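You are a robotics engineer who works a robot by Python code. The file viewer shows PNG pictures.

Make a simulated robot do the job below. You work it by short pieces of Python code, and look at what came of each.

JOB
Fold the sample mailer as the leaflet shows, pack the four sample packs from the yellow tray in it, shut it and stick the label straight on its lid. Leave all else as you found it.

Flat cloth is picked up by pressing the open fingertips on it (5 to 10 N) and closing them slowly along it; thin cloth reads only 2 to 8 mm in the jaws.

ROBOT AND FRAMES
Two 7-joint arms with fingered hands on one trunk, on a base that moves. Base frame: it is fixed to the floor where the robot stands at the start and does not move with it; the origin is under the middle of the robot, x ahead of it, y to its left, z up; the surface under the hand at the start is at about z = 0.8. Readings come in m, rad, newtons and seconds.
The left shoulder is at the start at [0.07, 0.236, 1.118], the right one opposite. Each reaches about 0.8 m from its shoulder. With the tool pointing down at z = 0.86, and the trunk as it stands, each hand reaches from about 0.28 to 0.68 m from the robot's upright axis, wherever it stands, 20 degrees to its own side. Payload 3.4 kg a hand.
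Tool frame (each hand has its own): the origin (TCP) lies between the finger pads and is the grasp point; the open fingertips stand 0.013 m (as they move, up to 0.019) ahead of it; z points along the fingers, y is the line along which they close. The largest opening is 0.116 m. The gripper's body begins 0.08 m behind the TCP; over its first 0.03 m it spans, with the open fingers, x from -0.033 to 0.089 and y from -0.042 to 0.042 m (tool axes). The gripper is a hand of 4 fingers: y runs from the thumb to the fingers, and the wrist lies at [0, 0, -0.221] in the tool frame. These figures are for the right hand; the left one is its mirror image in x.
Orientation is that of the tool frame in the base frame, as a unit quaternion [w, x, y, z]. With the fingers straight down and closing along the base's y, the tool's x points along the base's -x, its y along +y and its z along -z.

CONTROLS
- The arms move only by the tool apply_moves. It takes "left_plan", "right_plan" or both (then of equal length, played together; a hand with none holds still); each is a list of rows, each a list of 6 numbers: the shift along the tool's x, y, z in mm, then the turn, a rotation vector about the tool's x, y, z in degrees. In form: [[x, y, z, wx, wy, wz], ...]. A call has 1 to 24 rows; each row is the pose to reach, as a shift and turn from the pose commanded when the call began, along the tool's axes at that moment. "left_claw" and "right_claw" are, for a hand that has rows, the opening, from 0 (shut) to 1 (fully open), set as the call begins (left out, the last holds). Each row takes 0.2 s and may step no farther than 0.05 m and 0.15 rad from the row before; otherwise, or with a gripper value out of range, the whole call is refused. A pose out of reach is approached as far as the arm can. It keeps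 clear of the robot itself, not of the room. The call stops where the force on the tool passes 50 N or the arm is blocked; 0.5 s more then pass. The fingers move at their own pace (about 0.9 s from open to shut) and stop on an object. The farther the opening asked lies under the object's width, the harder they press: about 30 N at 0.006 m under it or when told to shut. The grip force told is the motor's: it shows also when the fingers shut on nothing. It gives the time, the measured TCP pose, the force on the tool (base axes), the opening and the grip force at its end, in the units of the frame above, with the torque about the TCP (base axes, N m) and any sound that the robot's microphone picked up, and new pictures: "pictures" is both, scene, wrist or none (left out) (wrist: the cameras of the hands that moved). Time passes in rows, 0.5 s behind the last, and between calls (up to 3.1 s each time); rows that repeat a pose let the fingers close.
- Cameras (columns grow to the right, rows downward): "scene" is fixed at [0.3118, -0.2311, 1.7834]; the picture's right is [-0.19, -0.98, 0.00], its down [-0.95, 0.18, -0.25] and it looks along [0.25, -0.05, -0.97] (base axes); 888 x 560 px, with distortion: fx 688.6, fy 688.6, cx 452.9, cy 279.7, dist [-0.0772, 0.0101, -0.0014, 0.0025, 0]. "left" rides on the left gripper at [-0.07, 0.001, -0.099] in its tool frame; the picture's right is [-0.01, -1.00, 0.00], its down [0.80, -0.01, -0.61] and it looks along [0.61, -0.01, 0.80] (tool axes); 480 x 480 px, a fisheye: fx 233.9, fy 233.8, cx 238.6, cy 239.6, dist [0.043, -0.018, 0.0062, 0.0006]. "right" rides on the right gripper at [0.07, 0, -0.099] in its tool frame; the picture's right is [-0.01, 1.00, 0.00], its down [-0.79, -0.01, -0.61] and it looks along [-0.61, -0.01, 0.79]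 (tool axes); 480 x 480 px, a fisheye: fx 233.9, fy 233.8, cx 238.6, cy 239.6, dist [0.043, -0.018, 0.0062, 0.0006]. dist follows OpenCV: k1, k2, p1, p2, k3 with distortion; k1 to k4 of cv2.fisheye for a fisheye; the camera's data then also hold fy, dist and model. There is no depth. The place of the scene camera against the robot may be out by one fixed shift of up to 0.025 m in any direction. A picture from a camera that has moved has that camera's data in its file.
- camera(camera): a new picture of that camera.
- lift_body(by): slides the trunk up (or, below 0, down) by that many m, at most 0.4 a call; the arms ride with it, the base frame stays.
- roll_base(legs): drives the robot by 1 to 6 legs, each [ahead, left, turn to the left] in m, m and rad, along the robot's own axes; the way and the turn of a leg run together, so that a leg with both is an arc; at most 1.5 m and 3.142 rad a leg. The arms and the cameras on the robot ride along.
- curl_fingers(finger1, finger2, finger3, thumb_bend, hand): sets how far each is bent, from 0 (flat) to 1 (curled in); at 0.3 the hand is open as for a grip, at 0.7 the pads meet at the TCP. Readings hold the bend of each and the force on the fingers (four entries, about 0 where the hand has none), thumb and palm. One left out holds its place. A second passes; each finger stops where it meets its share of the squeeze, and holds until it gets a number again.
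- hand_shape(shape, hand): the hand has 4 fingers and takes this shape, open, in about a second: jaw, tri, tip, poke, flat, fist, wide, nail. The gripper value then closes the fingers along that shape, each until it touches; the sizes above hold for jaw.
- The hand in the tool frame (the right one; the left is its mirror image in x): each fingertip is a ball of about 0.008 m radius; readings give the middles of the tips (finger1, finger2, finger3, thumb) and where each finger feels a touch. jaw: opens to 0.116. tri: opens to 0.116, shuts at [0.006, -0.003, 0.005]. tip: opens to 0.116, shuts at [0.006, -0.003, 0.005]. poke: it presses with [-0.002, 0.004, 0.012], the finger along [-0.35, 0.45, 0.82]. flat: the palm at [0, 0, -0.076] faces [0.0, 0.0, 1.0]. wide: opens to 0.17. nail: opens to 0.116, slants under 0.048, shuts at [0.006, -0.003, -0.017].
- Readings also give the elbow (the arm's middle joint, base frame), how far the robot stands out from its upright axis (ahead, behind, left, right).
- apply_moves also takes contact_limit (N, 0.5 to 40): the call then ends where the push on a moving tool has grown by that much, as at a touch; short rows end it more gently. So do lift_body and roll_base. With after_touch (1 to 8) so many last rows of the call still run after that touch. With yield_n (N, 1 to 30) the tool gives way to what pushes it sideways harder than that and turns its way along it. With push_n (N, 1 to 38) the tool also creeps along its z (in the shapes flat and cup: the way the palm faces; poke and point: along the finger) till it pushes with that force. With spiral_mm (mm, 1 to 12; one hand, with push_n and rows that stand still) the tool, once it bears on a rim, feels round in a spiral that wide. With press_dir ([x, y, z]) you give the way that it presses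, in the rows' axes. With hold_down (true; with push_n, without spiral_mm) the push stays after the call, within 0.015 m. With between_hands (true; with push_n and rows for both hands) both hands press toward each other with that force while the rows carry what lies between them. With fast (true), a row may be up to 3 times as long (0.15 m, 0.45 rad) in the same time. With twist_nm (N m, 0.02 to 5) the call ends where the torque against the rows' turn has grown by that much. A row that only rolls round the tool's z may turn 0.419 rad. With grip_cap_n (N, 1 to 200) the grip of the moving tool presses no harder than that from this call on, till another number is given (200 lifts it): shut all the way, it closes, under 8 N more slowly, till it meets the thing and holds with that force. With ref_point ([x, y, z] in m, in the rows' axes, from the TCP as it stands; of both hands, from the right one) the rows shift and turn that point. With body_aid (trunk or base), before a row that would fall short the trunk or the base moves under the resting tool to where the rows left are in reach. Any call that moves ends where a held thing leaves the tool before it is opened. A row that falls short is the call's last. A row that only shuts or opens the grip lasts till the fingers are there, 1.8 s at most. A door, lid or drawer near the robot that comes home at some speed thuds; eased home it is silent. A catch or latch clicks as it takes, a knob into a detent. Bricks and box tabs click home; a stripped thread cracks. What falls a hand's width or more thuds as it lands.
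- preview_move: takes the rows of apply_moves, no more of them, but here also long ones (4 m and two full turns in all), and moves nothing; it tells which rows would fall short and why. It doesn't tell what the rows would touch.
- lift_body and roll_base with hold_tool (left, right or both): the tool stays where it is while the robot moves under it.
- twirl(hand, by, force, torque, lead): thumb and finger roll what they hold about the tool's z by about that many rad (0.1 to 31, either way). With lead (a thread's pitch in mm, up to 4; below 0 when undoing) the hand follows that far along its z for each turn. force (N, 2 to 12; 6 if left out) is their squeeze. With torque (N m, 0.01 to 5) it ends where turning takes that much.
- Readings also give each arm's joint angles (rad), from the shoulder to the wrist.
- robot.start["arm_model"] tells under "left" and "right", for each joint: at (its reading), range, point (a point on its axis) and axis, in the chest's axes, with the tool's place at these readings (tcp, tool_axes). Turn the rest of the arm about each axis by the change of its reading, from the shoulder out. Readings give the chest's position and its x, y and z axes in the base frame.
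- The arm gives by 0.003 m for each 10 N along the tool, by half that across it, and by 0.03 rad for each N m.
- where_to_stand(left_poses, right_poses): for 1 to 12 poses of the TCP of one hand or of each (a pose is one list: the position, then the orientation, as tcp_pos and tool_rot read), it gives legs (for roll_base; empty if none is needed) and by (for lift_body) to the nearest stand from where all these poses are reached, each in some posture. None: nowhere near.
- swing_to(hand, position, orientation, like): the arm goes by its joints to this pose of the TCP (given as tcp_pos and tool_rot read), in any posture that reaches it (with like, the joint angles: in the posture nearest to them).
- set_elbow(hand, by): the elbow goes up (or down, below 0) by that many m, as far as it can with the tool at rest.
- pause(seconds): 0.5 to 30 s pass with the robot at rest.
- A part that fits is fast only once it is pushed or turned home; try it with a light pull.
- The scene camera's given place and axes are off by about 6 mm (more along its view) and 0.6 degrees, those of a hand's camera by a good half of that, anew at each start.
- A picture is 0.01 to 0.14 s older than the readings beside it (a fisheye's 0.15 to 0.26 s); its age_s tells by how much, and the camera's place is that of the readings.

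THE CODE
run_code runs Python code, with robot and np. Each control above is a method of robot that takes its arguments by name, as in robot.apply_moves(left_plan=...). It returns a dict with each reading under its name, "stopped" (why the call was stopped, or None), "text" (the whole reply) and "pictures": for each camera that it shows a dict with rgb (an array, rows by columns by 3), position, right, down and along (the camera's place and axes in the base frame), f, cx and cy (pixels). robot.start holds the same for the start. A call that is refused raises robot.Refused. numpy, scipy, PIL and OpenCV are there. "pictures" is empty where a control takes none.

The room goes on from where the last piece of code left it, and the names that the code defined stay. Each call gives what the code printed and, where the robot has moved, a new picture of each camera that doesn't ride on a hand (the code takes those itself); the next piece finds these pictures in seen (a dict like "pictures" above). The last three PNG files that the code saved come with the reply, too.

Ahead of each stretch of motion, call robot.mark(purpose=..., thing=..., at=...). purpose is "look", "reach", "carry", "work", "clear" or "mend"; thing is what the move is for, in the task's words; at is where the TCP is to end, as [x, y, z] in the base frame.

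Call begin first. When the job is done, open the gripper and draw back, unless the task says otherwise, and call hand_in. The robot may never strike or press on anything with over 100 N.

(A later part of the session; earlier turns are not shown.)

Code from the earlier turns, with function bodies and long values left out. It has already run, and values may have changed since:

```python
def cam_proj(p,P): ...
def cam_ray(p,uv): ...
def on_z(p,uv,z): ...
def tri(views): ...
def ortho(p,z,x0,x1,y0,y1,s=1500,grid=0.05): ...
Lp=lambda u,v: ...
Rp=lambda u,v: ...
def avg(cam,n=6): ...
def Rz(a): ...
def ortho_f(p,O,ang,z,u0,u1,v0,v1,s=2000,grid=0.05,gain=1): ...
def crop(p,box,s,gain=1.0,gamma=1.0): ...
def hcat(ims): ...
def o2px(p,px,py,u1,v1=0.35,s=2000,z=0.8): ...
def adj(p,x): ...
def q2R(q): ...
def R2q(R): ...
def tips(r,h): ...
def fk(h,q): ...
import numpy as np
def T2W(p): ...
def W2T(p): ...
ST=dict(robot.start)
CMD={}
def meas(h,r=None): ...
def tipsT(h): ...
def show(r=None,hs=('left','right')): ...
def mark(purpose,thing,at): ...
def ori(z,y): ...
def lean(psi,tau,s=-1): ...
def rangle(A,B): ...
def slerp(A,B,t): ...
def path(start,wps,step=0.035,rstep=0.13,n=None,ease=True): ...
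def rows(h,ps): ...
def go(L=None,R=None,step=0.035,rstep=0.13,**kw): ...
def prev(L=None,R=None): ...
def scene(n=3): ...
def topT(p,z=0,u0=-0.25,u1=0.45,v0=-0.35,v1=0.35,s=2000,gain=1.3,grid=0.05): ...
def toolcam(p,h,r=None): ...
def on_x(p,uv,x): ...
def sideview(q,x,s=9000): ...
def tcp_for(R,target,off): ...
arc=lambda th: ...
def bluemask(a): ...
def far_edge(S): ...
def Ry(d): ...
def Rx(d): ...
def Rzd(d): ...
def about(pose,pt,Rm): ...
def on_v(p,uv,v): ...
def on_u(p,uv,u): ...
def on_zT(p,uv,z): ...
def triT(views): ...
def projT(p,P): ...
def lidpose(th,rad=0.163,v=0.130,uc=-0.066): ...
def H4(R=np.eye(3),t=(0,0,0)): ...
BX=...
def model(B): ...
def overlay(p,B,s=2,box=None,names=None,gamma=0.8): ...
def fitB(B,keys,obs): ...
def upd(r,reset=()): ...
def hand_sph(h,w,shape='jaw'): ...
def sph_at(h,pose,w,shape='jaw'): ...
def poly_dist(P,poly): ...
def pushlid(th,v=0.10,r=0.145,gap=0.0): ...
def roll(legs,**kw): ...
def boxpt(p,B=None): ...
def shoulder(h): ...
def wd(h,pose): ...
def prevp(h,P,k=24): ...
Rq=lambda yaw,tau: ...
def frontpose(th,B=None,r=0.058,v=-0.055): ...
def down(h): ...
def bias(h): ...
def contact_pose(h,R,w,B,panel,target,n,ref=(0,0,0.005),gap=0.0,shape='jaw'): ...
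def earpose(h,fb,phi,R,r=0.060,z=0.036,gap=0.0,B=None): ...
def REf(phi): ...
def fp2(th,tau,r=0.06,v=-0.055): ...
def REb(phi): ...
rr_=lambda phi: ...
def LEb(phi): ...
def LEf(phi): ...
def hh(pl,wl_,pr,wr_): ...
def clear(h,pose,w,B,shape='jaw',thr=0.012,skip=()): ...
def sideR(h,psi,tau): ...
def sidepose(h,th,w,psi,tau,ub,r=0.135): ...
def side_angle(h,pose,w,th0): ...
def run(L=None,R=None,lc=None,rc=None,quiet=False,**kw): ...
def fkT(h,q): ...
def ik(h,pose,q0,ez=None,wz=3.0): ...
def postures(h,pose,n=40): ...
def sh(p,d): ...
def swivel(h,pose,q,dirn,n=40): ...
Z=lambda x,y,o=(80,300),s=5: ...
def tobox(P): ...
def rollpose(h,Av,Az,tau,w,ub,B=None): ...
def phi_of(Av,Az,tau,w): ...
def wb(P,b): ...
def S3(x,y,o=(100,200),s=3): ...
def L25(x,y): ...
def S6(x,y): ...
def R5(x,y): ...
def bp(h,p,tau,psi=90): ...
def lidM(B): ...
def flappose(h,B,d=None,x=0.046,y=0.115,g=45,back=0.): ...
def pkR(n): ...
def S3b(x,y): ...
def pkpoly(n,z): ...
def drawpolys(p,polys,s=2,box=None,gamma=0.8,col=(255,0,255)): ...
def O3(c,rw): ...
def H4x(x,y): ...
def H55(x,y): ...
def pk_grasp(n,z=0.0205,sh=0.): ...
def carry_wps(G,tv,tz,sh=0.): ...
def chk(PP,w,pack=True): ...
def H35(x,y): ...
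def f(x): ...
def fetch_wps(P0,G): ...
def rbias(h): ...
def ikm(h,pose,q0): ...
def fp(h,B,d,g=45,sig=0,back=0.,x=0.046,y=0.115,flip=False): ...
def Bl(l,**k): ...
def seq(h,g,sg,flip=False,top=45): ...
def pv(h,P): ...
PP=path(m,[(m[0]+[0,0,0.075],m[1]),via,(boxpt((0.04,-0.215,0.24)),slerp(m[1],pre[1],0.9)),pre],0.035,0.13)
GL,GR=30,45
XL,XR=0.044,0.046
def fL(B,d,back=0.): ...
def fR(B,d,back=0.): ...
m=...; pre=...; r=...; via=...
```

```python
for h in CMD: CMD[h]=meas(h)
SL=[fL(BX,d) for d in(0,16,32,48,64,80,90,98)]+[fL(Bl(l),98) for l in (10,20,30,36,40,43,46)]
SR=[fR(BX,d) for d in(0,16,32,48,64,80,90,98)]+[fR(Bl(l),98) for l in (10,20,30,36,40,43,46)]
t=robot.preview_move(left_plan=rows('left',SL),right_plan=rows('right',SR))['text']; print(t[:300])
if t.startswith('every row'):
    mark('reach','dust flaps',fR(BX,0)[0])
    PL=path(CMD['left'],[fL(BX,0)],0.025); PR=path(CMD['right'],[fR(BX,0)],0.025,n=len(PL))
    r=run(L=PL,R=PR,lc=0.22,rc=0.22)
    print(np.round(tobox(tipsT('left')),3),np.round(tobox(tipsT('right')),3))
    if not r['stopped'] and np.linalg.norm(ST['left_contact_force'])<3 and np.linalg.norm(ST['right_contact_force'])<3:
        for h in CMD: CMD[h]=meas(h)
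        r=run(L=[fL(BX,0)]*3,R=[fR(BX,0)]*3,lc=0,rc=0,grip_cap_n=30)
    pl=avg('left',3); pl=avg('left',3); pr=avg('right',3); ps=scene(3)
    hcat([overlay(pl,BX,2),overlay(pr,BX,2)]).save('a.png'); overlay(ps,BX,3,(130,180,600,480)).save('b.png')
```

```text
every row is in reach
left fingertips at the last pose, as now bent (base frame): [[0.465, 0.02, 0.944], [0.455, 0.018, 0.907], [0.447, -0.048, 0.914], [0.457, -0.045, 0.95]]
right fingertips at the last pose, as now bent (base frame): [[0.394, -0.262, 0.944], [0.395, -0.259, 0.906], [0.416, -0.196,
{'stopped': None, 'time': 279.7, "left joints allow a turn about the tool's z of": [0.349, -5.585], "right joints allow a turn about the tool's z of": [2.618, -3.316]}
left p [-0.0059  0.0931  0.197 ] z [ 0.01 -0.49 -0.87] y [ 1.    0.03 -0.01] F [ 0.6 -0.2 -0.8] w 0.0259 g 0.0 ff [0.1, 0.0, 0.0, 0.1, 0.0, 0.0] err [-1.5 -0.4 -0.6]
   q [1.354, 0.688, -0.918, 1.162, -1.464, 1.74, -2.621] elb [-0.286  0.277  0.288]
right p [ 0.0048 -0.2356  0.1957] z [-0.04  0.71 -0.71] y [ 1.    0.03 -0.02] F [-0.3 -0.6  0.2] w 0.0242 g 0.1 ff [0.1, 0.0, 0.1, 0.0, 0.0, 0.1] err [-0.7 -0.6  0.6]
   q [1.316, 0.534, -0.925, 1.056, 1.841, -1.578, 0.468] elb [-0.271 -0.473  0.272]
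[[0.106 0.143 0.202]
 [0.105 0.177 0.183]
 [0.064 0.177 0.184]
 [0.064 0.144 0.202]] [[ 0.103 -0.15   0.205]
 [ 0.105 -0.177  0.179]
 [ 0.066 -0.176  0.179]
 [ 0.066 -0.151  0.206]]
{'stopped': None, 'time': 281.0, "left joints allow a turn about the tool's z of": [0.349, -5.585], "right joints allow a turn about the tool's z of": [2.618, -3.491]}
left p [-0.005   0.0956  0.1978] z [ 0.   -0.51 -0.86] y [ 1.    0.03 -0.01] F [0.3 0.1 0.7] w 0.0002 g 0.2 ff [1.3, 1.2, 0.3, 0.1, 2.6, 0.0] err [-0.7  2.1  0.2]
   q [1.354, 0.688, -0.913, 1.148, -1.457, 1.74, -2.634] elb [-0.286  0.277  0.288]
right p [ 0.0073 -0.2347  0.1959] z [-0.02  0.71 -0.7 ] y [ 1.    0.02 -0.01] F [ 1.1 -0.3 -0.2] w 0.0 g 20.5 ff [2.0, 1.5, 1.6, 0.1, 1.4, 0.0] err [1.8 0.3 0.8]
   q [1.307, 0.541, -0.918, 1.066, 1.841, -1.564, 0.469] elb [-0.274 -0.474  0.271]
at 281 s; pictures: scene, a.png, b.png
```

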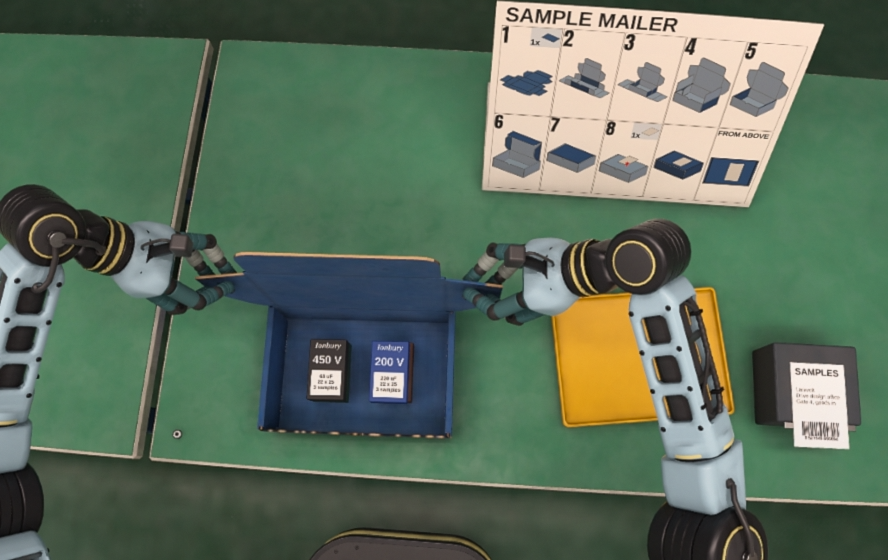

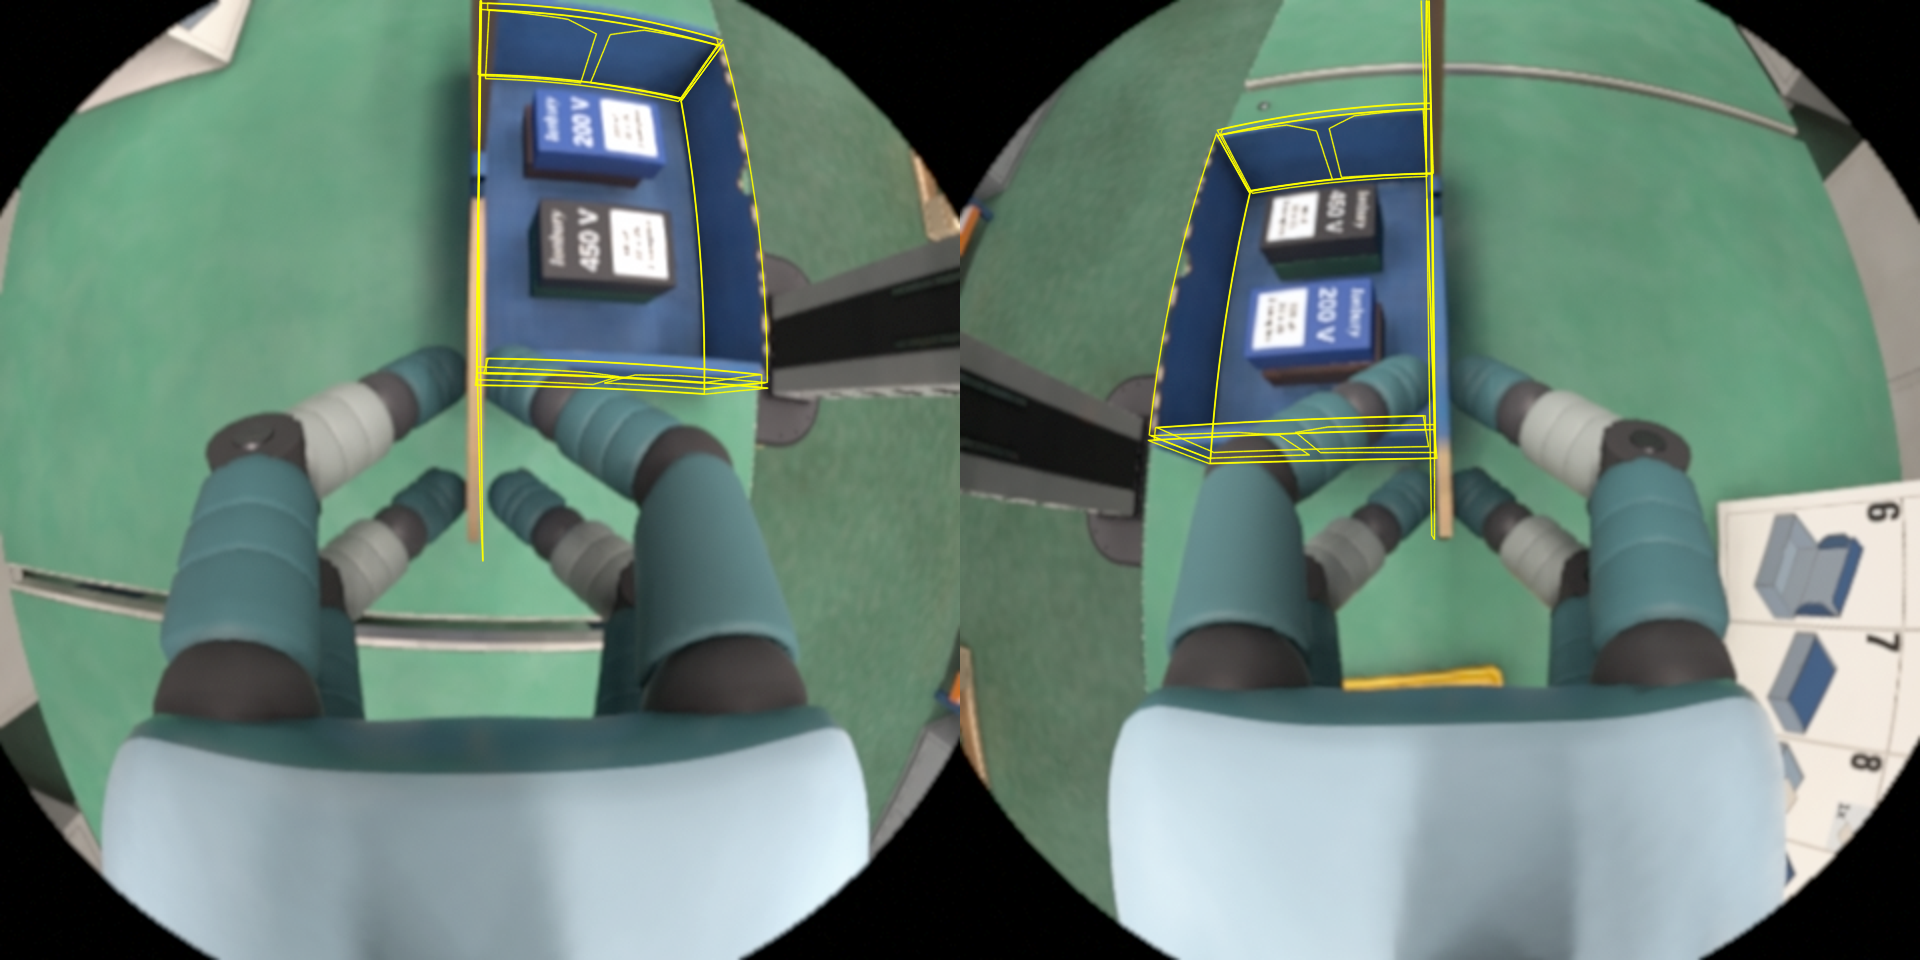

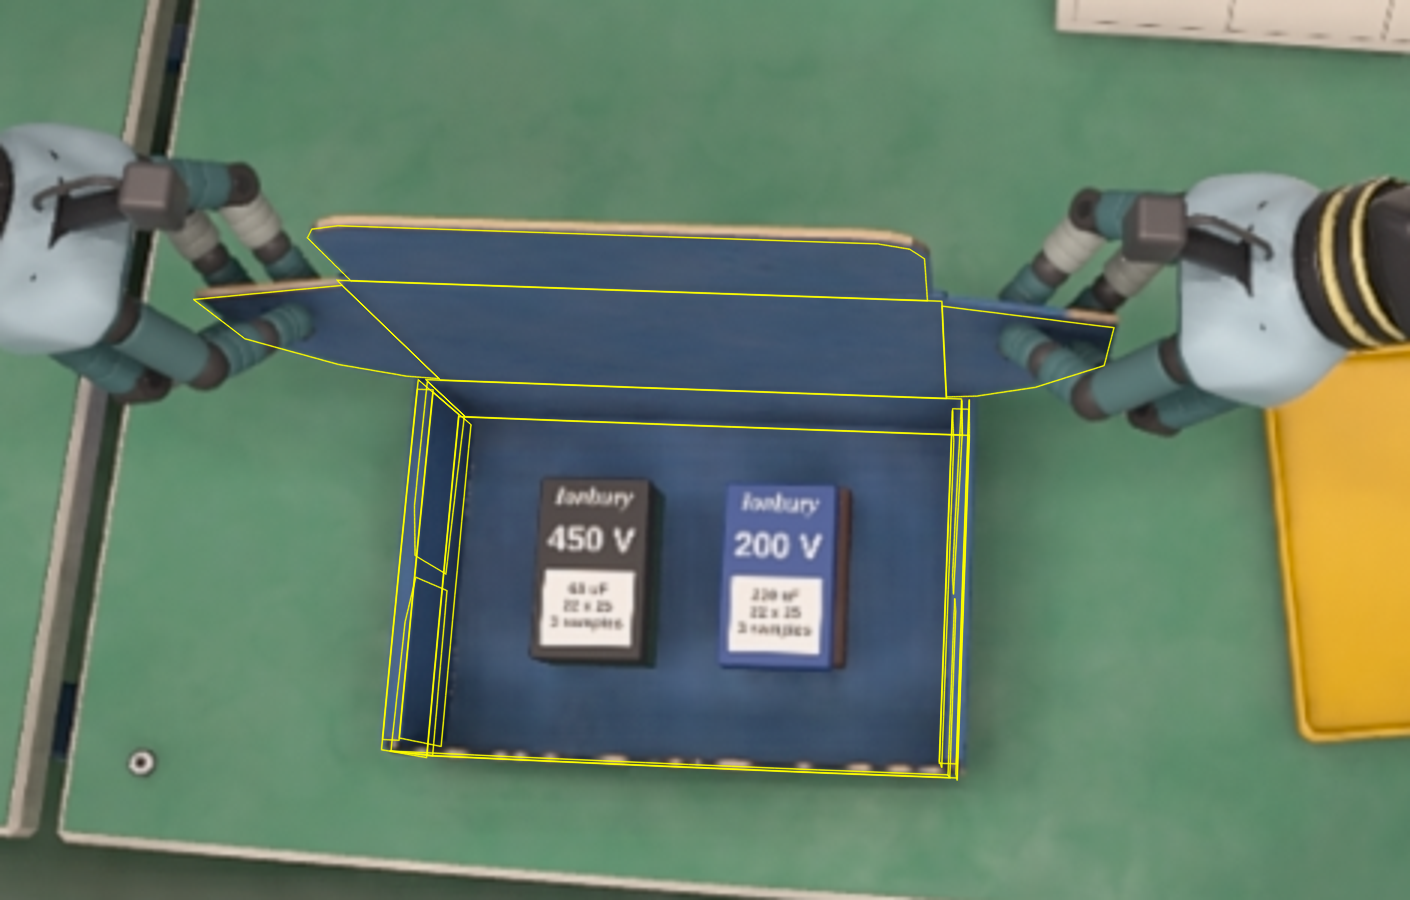

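```python
BX.update(u=-0.0847,v=-0.0738,a=2.05,back=88.6,dL=1.0,dR=0)
overlay(ps,BX,3,(130,180,600,480)).save('c.png')
def flapM(h,B,d):
    s=1 if h=='left' else -1
    return lidM(B)@H4(np.eye(3),(0,s*0.1175,0))@H4(Rx(s*d))
def P2M(P): return H4(P[1],P[0])
def M2P(M): return (M[:3,3].copy(),M[:3,:3].copy())
GRIP={'left':np.linalg.inv(flapM('left',BX,1.0))@P2M(meas('left')),'right':np.linalg.inv(flapM('right',BX,0))@P2M(meas('right'))}
for h in GRIP: print(h,GRIP[h][:3,3].round(4),GRIP[h][:3,2].round(3),GRIP[h][:3,1].round(3)); CMD[h]=meas(h)
def onflap(h,l,d): return M2P(flapM(h,Bl(l),d)@GRIP[h])
ds=[0,4,11,18,26,34,42,50,58,66,74,82,89,95,98]
PL=[onflap('left',0,max(d,1)) for d in ds]; PR=[onflap('right',0,d) for d in ds]
t=robot.preview_move(left_plan=rows('left',PL),right_plan=rows('right',PR))['text']; print(t[:200])
if t.startswith('every row'):
    mark('work','dust flaps',PR[-1][0])
    r=run(L=PL,R=PR)
    pl=avg('left',3); pl=avg('left',3); pr=avg('right',3); ps=scene(3)
    B=Bl(0,dL=98,dR=98)
    hcat([overlay(pl,B,2),overlay(pr,B,2)]).save('a.png'); overlay(ps,B,3,(130,180,600,520)).save('b.png')
```

```text
left [0.1178 0.049  0.0018] [-0.863 -0.506  0.003] [ 0.01  -0.022 -1.   ]
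right [ 0.1159 -0.0466  0.002 ] [-0.7    0.714 -0.021] [ 0.015 -0.014 -1.   ]
every row is in reach
left fingertips at the last pose, as now bent (base frame): [[0.541, -0.028, 1.004], [0.508, -0.024, 0.986], [0.506, -0.042, 0.985], [0.539, -0.044, 1.003]]
right fingertips at t
{'stopped': None, 'time': 284.5, "left joints allow a turn about the tool's z of": [2.793, -3.491], "right joints allow a turn about the tool's z of": [0.873, -6.283]}
left p [-0.0483  0.0372  0.1977] z [ 0.48  0.08 -0.87] y [-0.16  0.99  0.01] F [-0.   4.8 -0.3] w 0.0002 g 30.1 ff [32.9, 27.7, 27.2, 0.1, 28.3, 0.0] err [ 0.3  0.7 -1.2]
   q [1.335, 0.681, -1.08, 1.937, -2.149, 1.806, -0.372] elb [-0.285  0.273  0.281]
right p [-0.0405 -0.181   0.1951] z [ 0.69 -0.1  -0.72] y [-0.12 -0.99  0.02] F [-0.4 -4.3  1.3] w 0.0 g 29.7 ff [31.5, 29.5, 29.8, 0.1, 26.3, 0.1] err [-2.1  0.2 -1.9]
   q [1.3, 0.428, -1.197, 1.944, 0.623, -1.808, 2.889] elb [-0.263 -0.439  0.262]
at 284 s; pictures: scene, c.png, a.png, b.png
```

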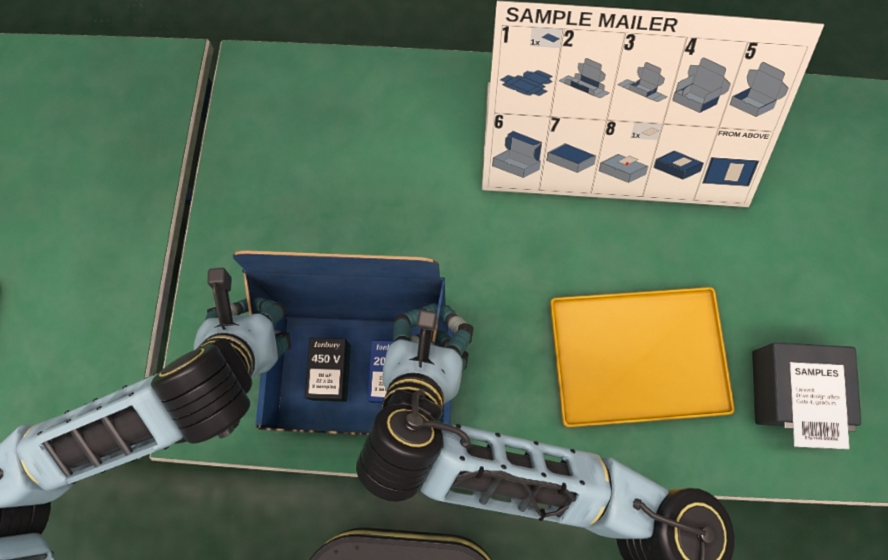

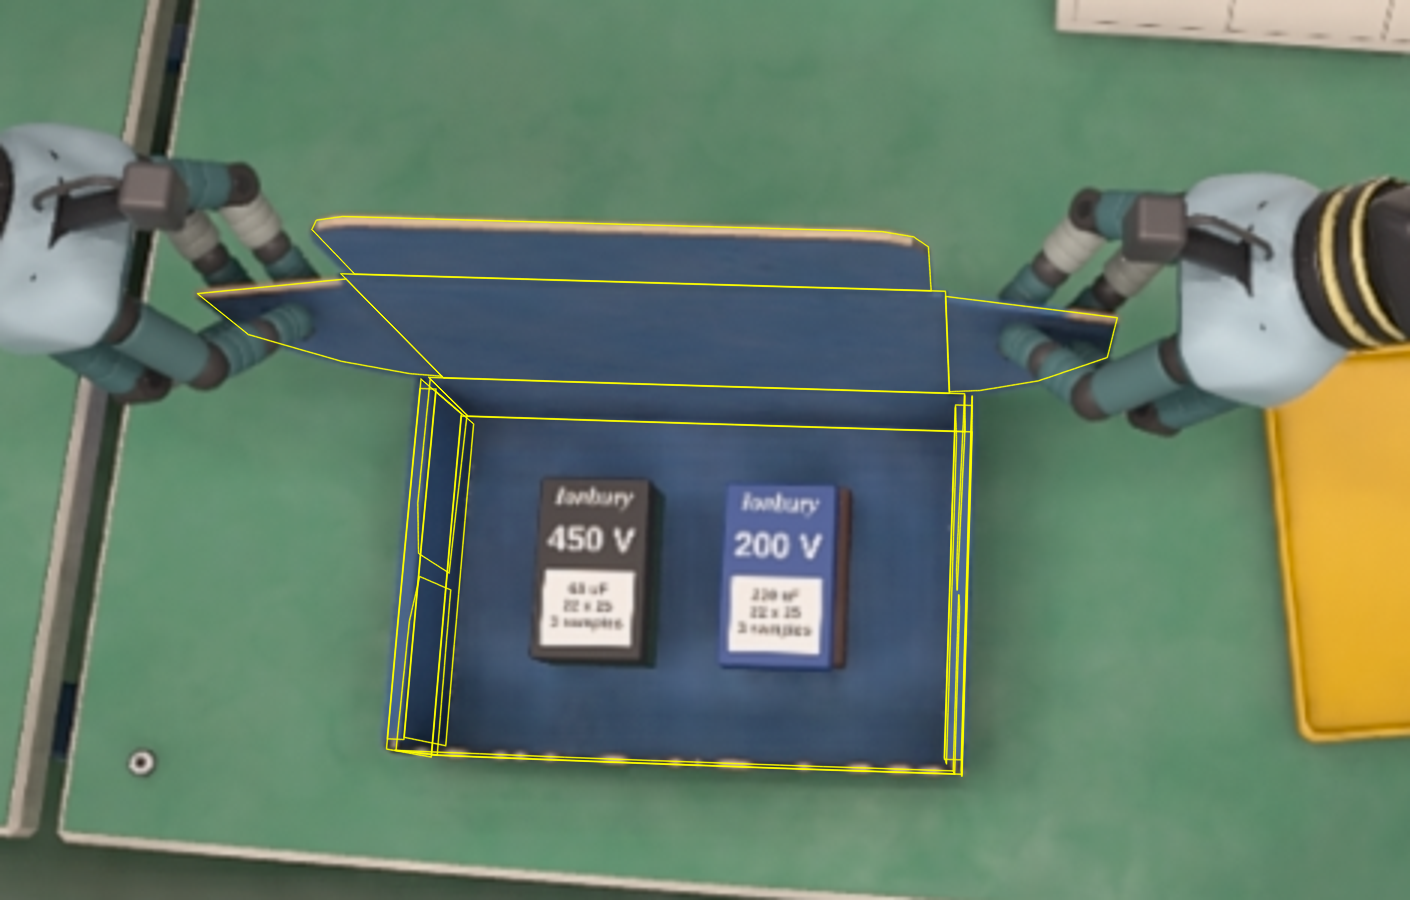

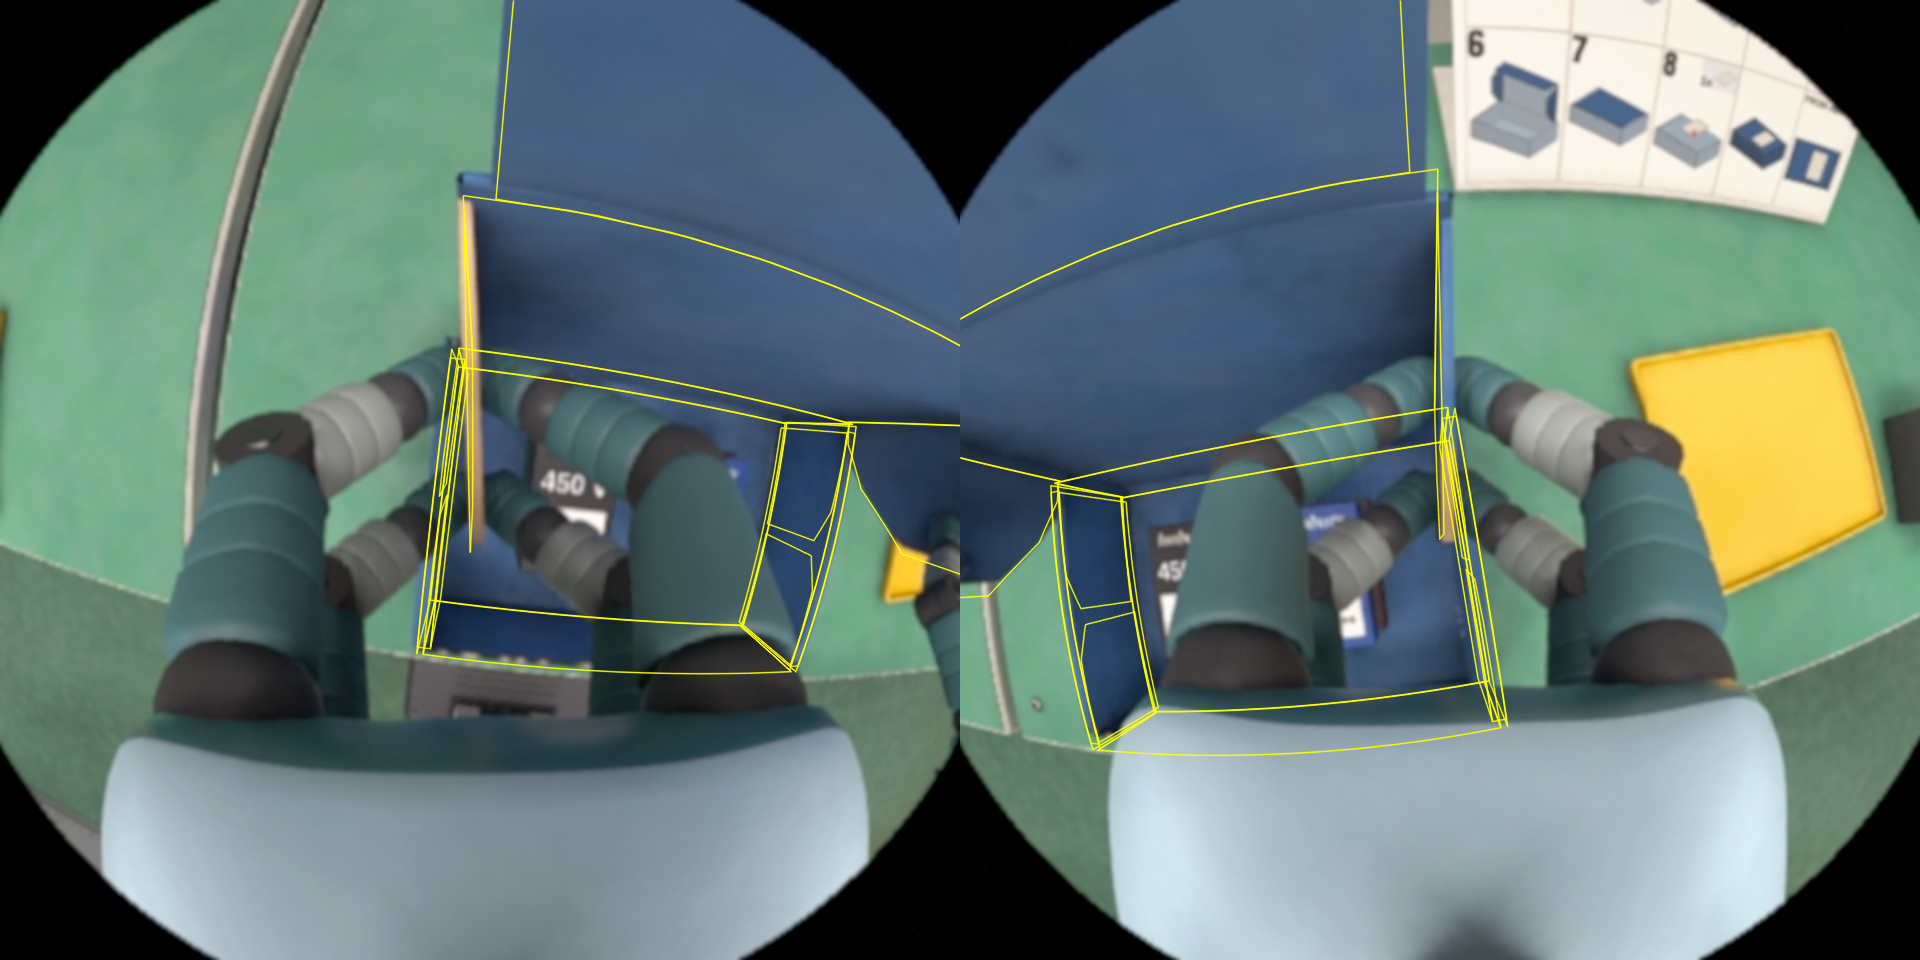

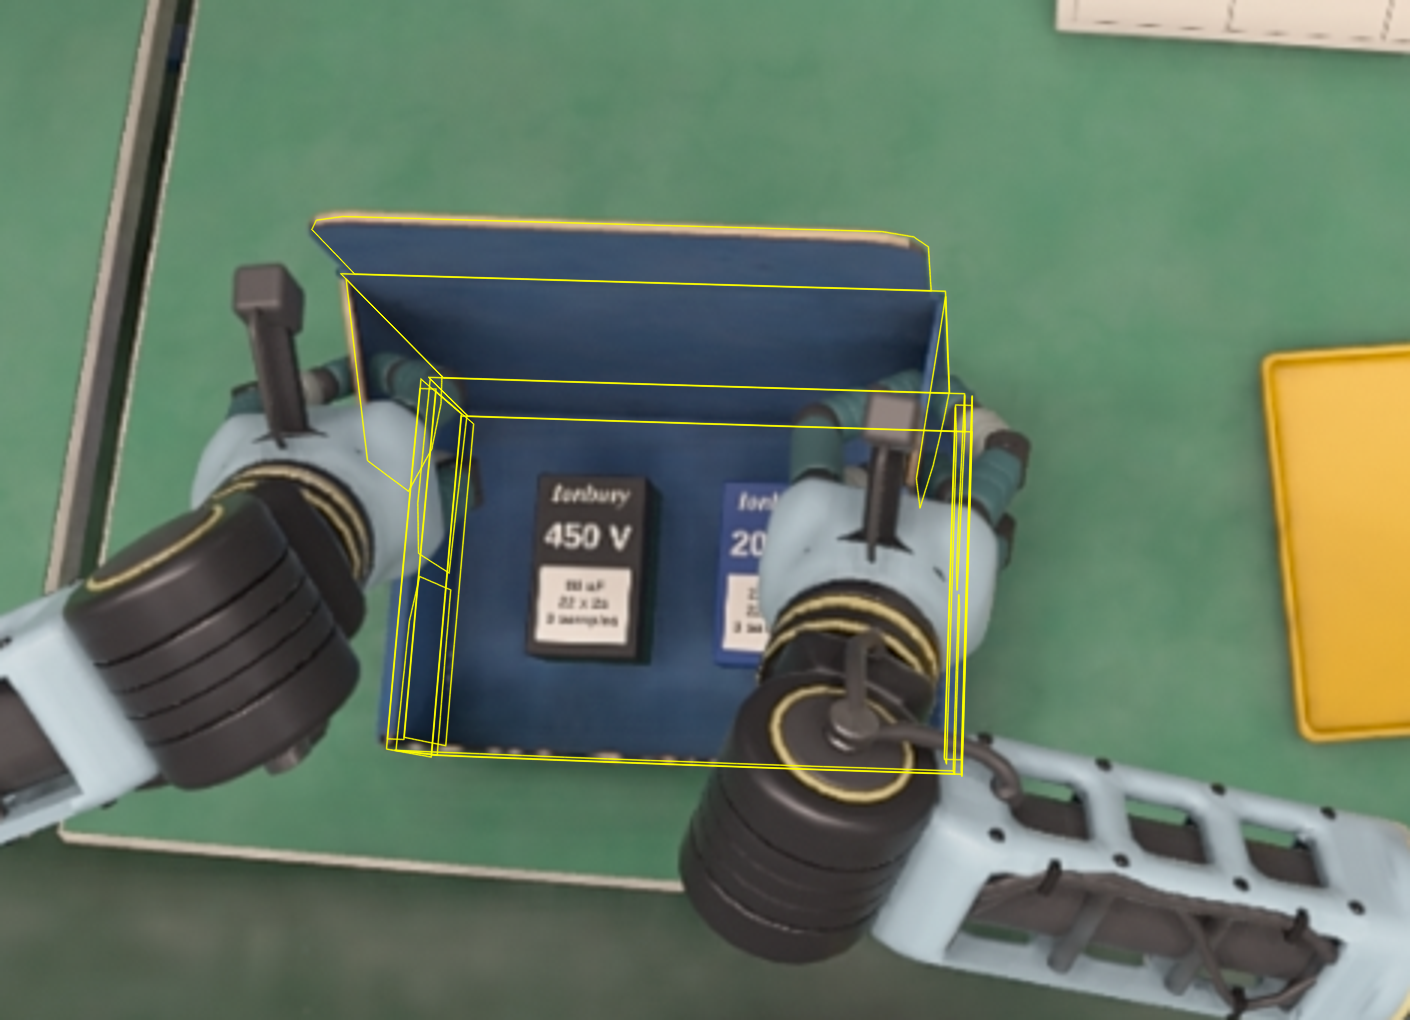

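```python
BX.update(u=-0.0835,v=-0.0726,a=1.7,back=89.0)
LM0=lidM(BX)
GL_={h:np.linalg.inv(LM0)@P2M(CMD[h]) for h in CMD}
def onlid(h,l): return M2P(lidM(Bl(l))@GL_[h])
ls=[3,8,13,18,23,28,33,37,41,44,46]
PL=[onlid('left',l) for l in ls]; PR=[onlid('right',l) for l in ls]
t=robot.preview_move(left_plan=rows('left',PL),right_plan=rows('right',PR))['text']; print(t[:300])
if t.startswith('every row'):
    mark('work','lid',PR[-1][0])
    r=run(L=PL[:5],R=PR[:5],quiet=True)
    if not r['stopped']: r=run(L=PL[5:],R=PR[5:],contact_limit=12)
    pl=avg('left',3); pl=avg('left',3); pr=avg('right',3); ps=scene(3)
    B=Bl(46,dL=98,dR=98)
    hcat([overlay(pl,B,2),overlay(pr,B,2)]).save('a.png'); overlay(ps,B,3,(130,220,600,560)).save('b.png')
```

```text
every row is in reach
left fingertips at the last pose, as now bent (base frame): [[0.461, -0.011, 0.946], [0.451, -0.014, 0.909], [0.449, -0.026, 0.91], [0.46, -0.023, 0.947]]
right fingertips at the last pose, as now bent (base frame): [[0.403, -0.238, 0.948], [0.405, -0.235, 0.91], [0.41, -0.223,
{'stopped': None, 'time': 288.7, "left joints allow a turn about the tool's z of": [4.014, -1.92], "right joints allow a turn about the tool's z of": [0.175, -6.283]}
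left p [-0.1214  0.0319  0.1282] z [ 0.96  0.1  -0.27] y [-0.12  0.99 -0.08] F [-1.4  1.4  3.5] w 0.0002 g 30.2 ff [29.6, 28.4, 27.5, 0.0, 29.3, 0.0] err [-1.6 -2.5 -0.8]
   q [2.058, 0.318, -2.557, 2.456, -2.868, 1.721, 1.082] elb [-0.266  0.193  0.425]
right p [-0.1132 -0.185   0.1291] z [ 1.   -0.08 -0.01] y [-0.08 -0.99 -0.09] F [-0.1 -3.4  1.4] w 0.0 g 29.7 ff [29.8, 28.7, 30.3, 0.0, 25.3, 0.0] err [-3.8 -1.7 -1.2]
   q [0.374, 0.492, -1.236, 2.168, -1.012, -1.438, 3.014] elb [-0.417 -0.456  0.089]
at 289 s; pictures: scene, a.png, b.png
```

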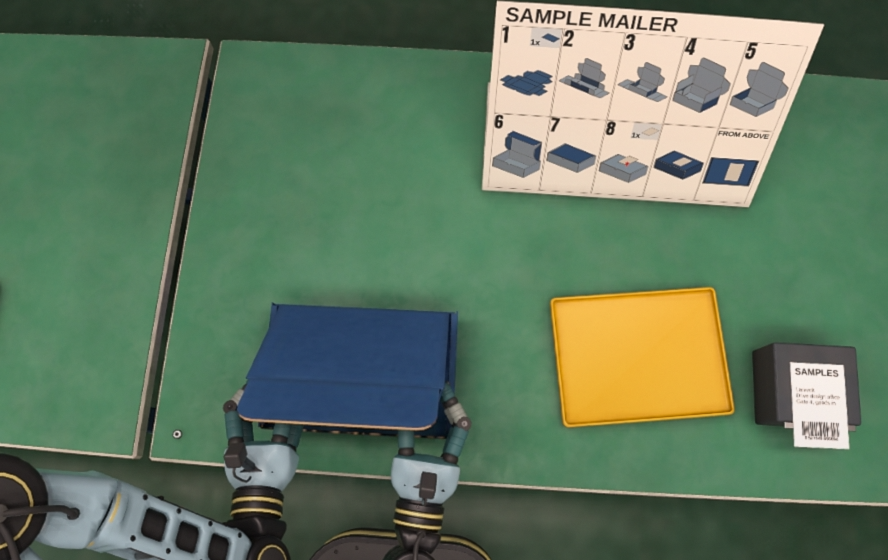

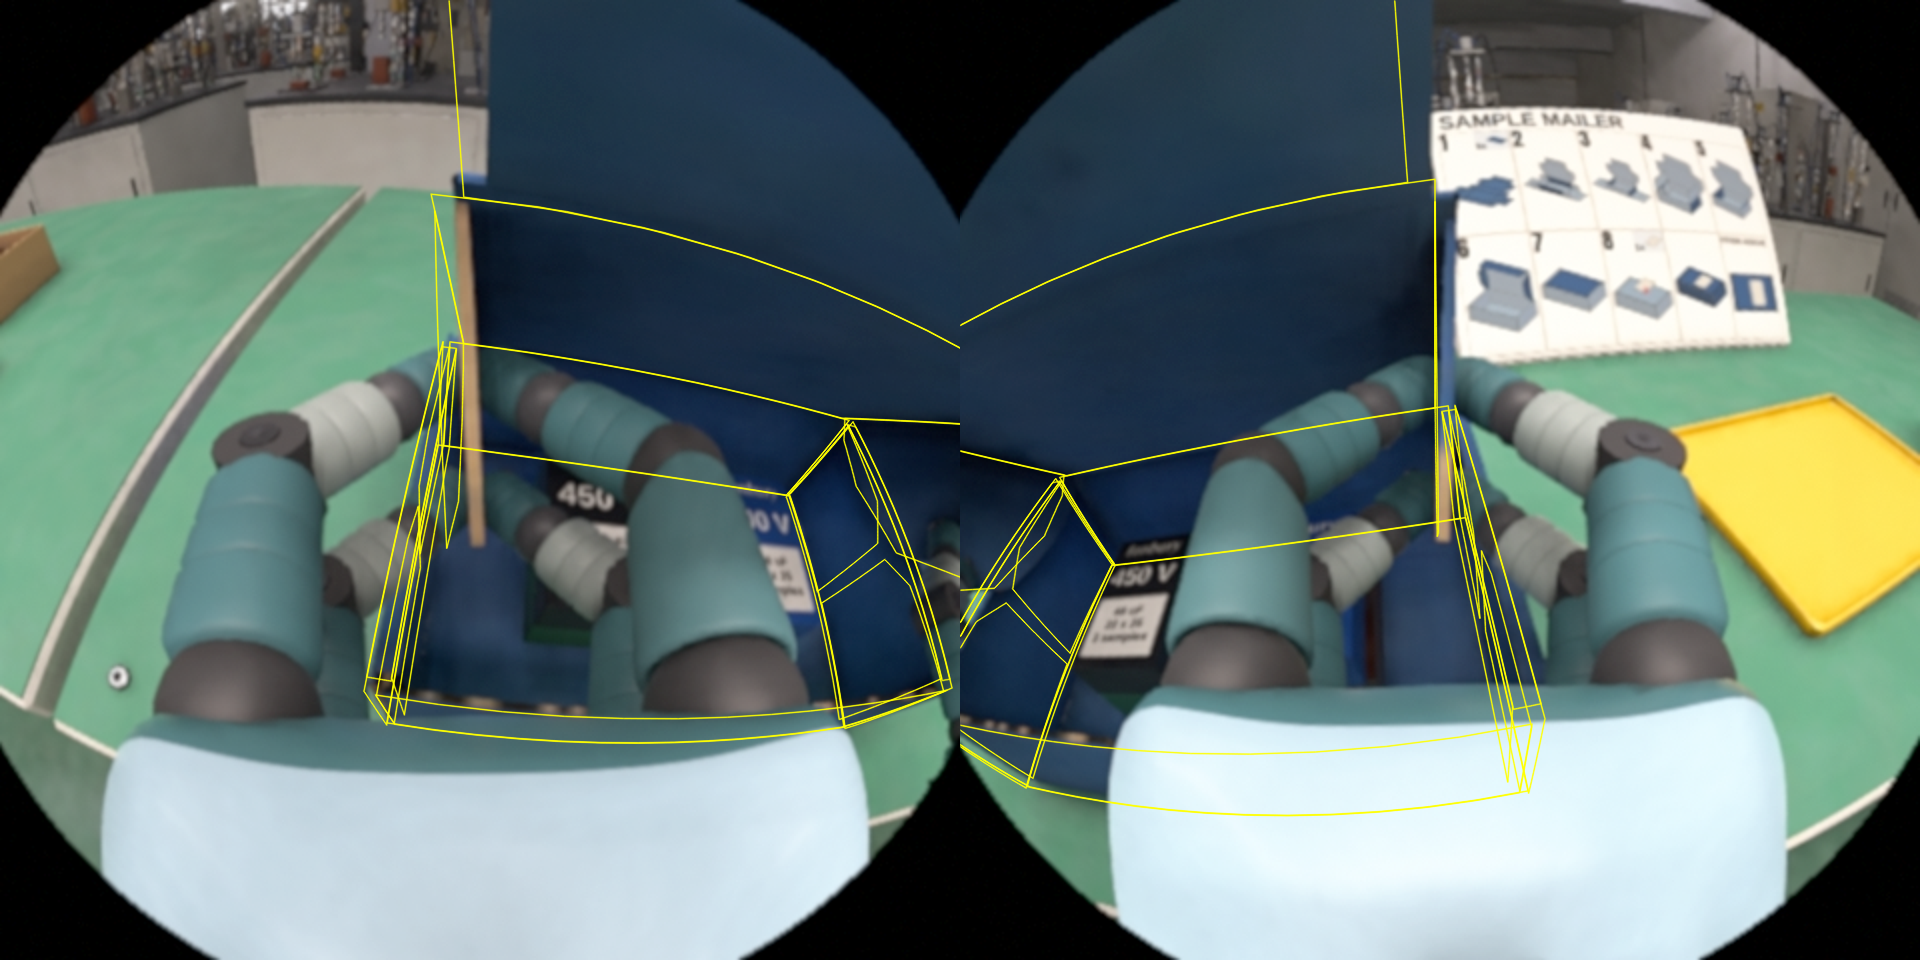

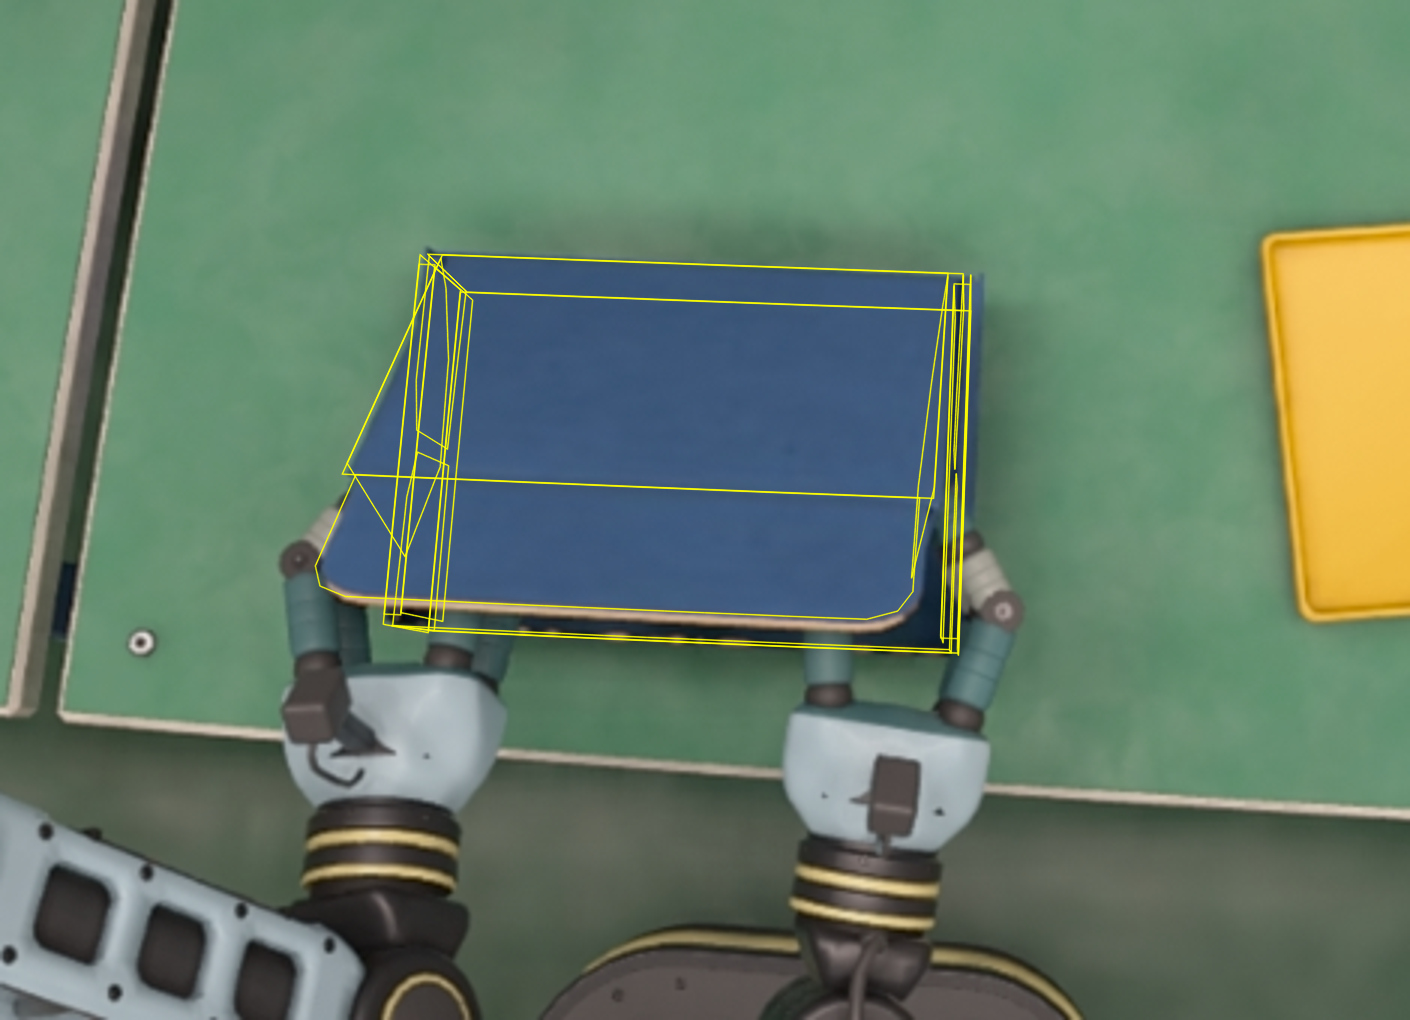

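```python
pl=avg('left',6); pr=avg('right',6)
hcat([crop(pl,(330,170,480,380),4.5,gamma=0.55),crop(pr,(0,190,150,400),4.5,gamma=0.55)]).save('a.png')
hcat([crop(pl,(160,140,310,370),4.5,gamma=0.6),crop(pr,(170,150,320,380),4.5,gamma=0.6)]).save('b.png')
crop(ps,(220,280,480,460),6,gamma=0.6).save('c.png')
```

```text
at 289 s; pictures: a.png, b.png, c.png
```

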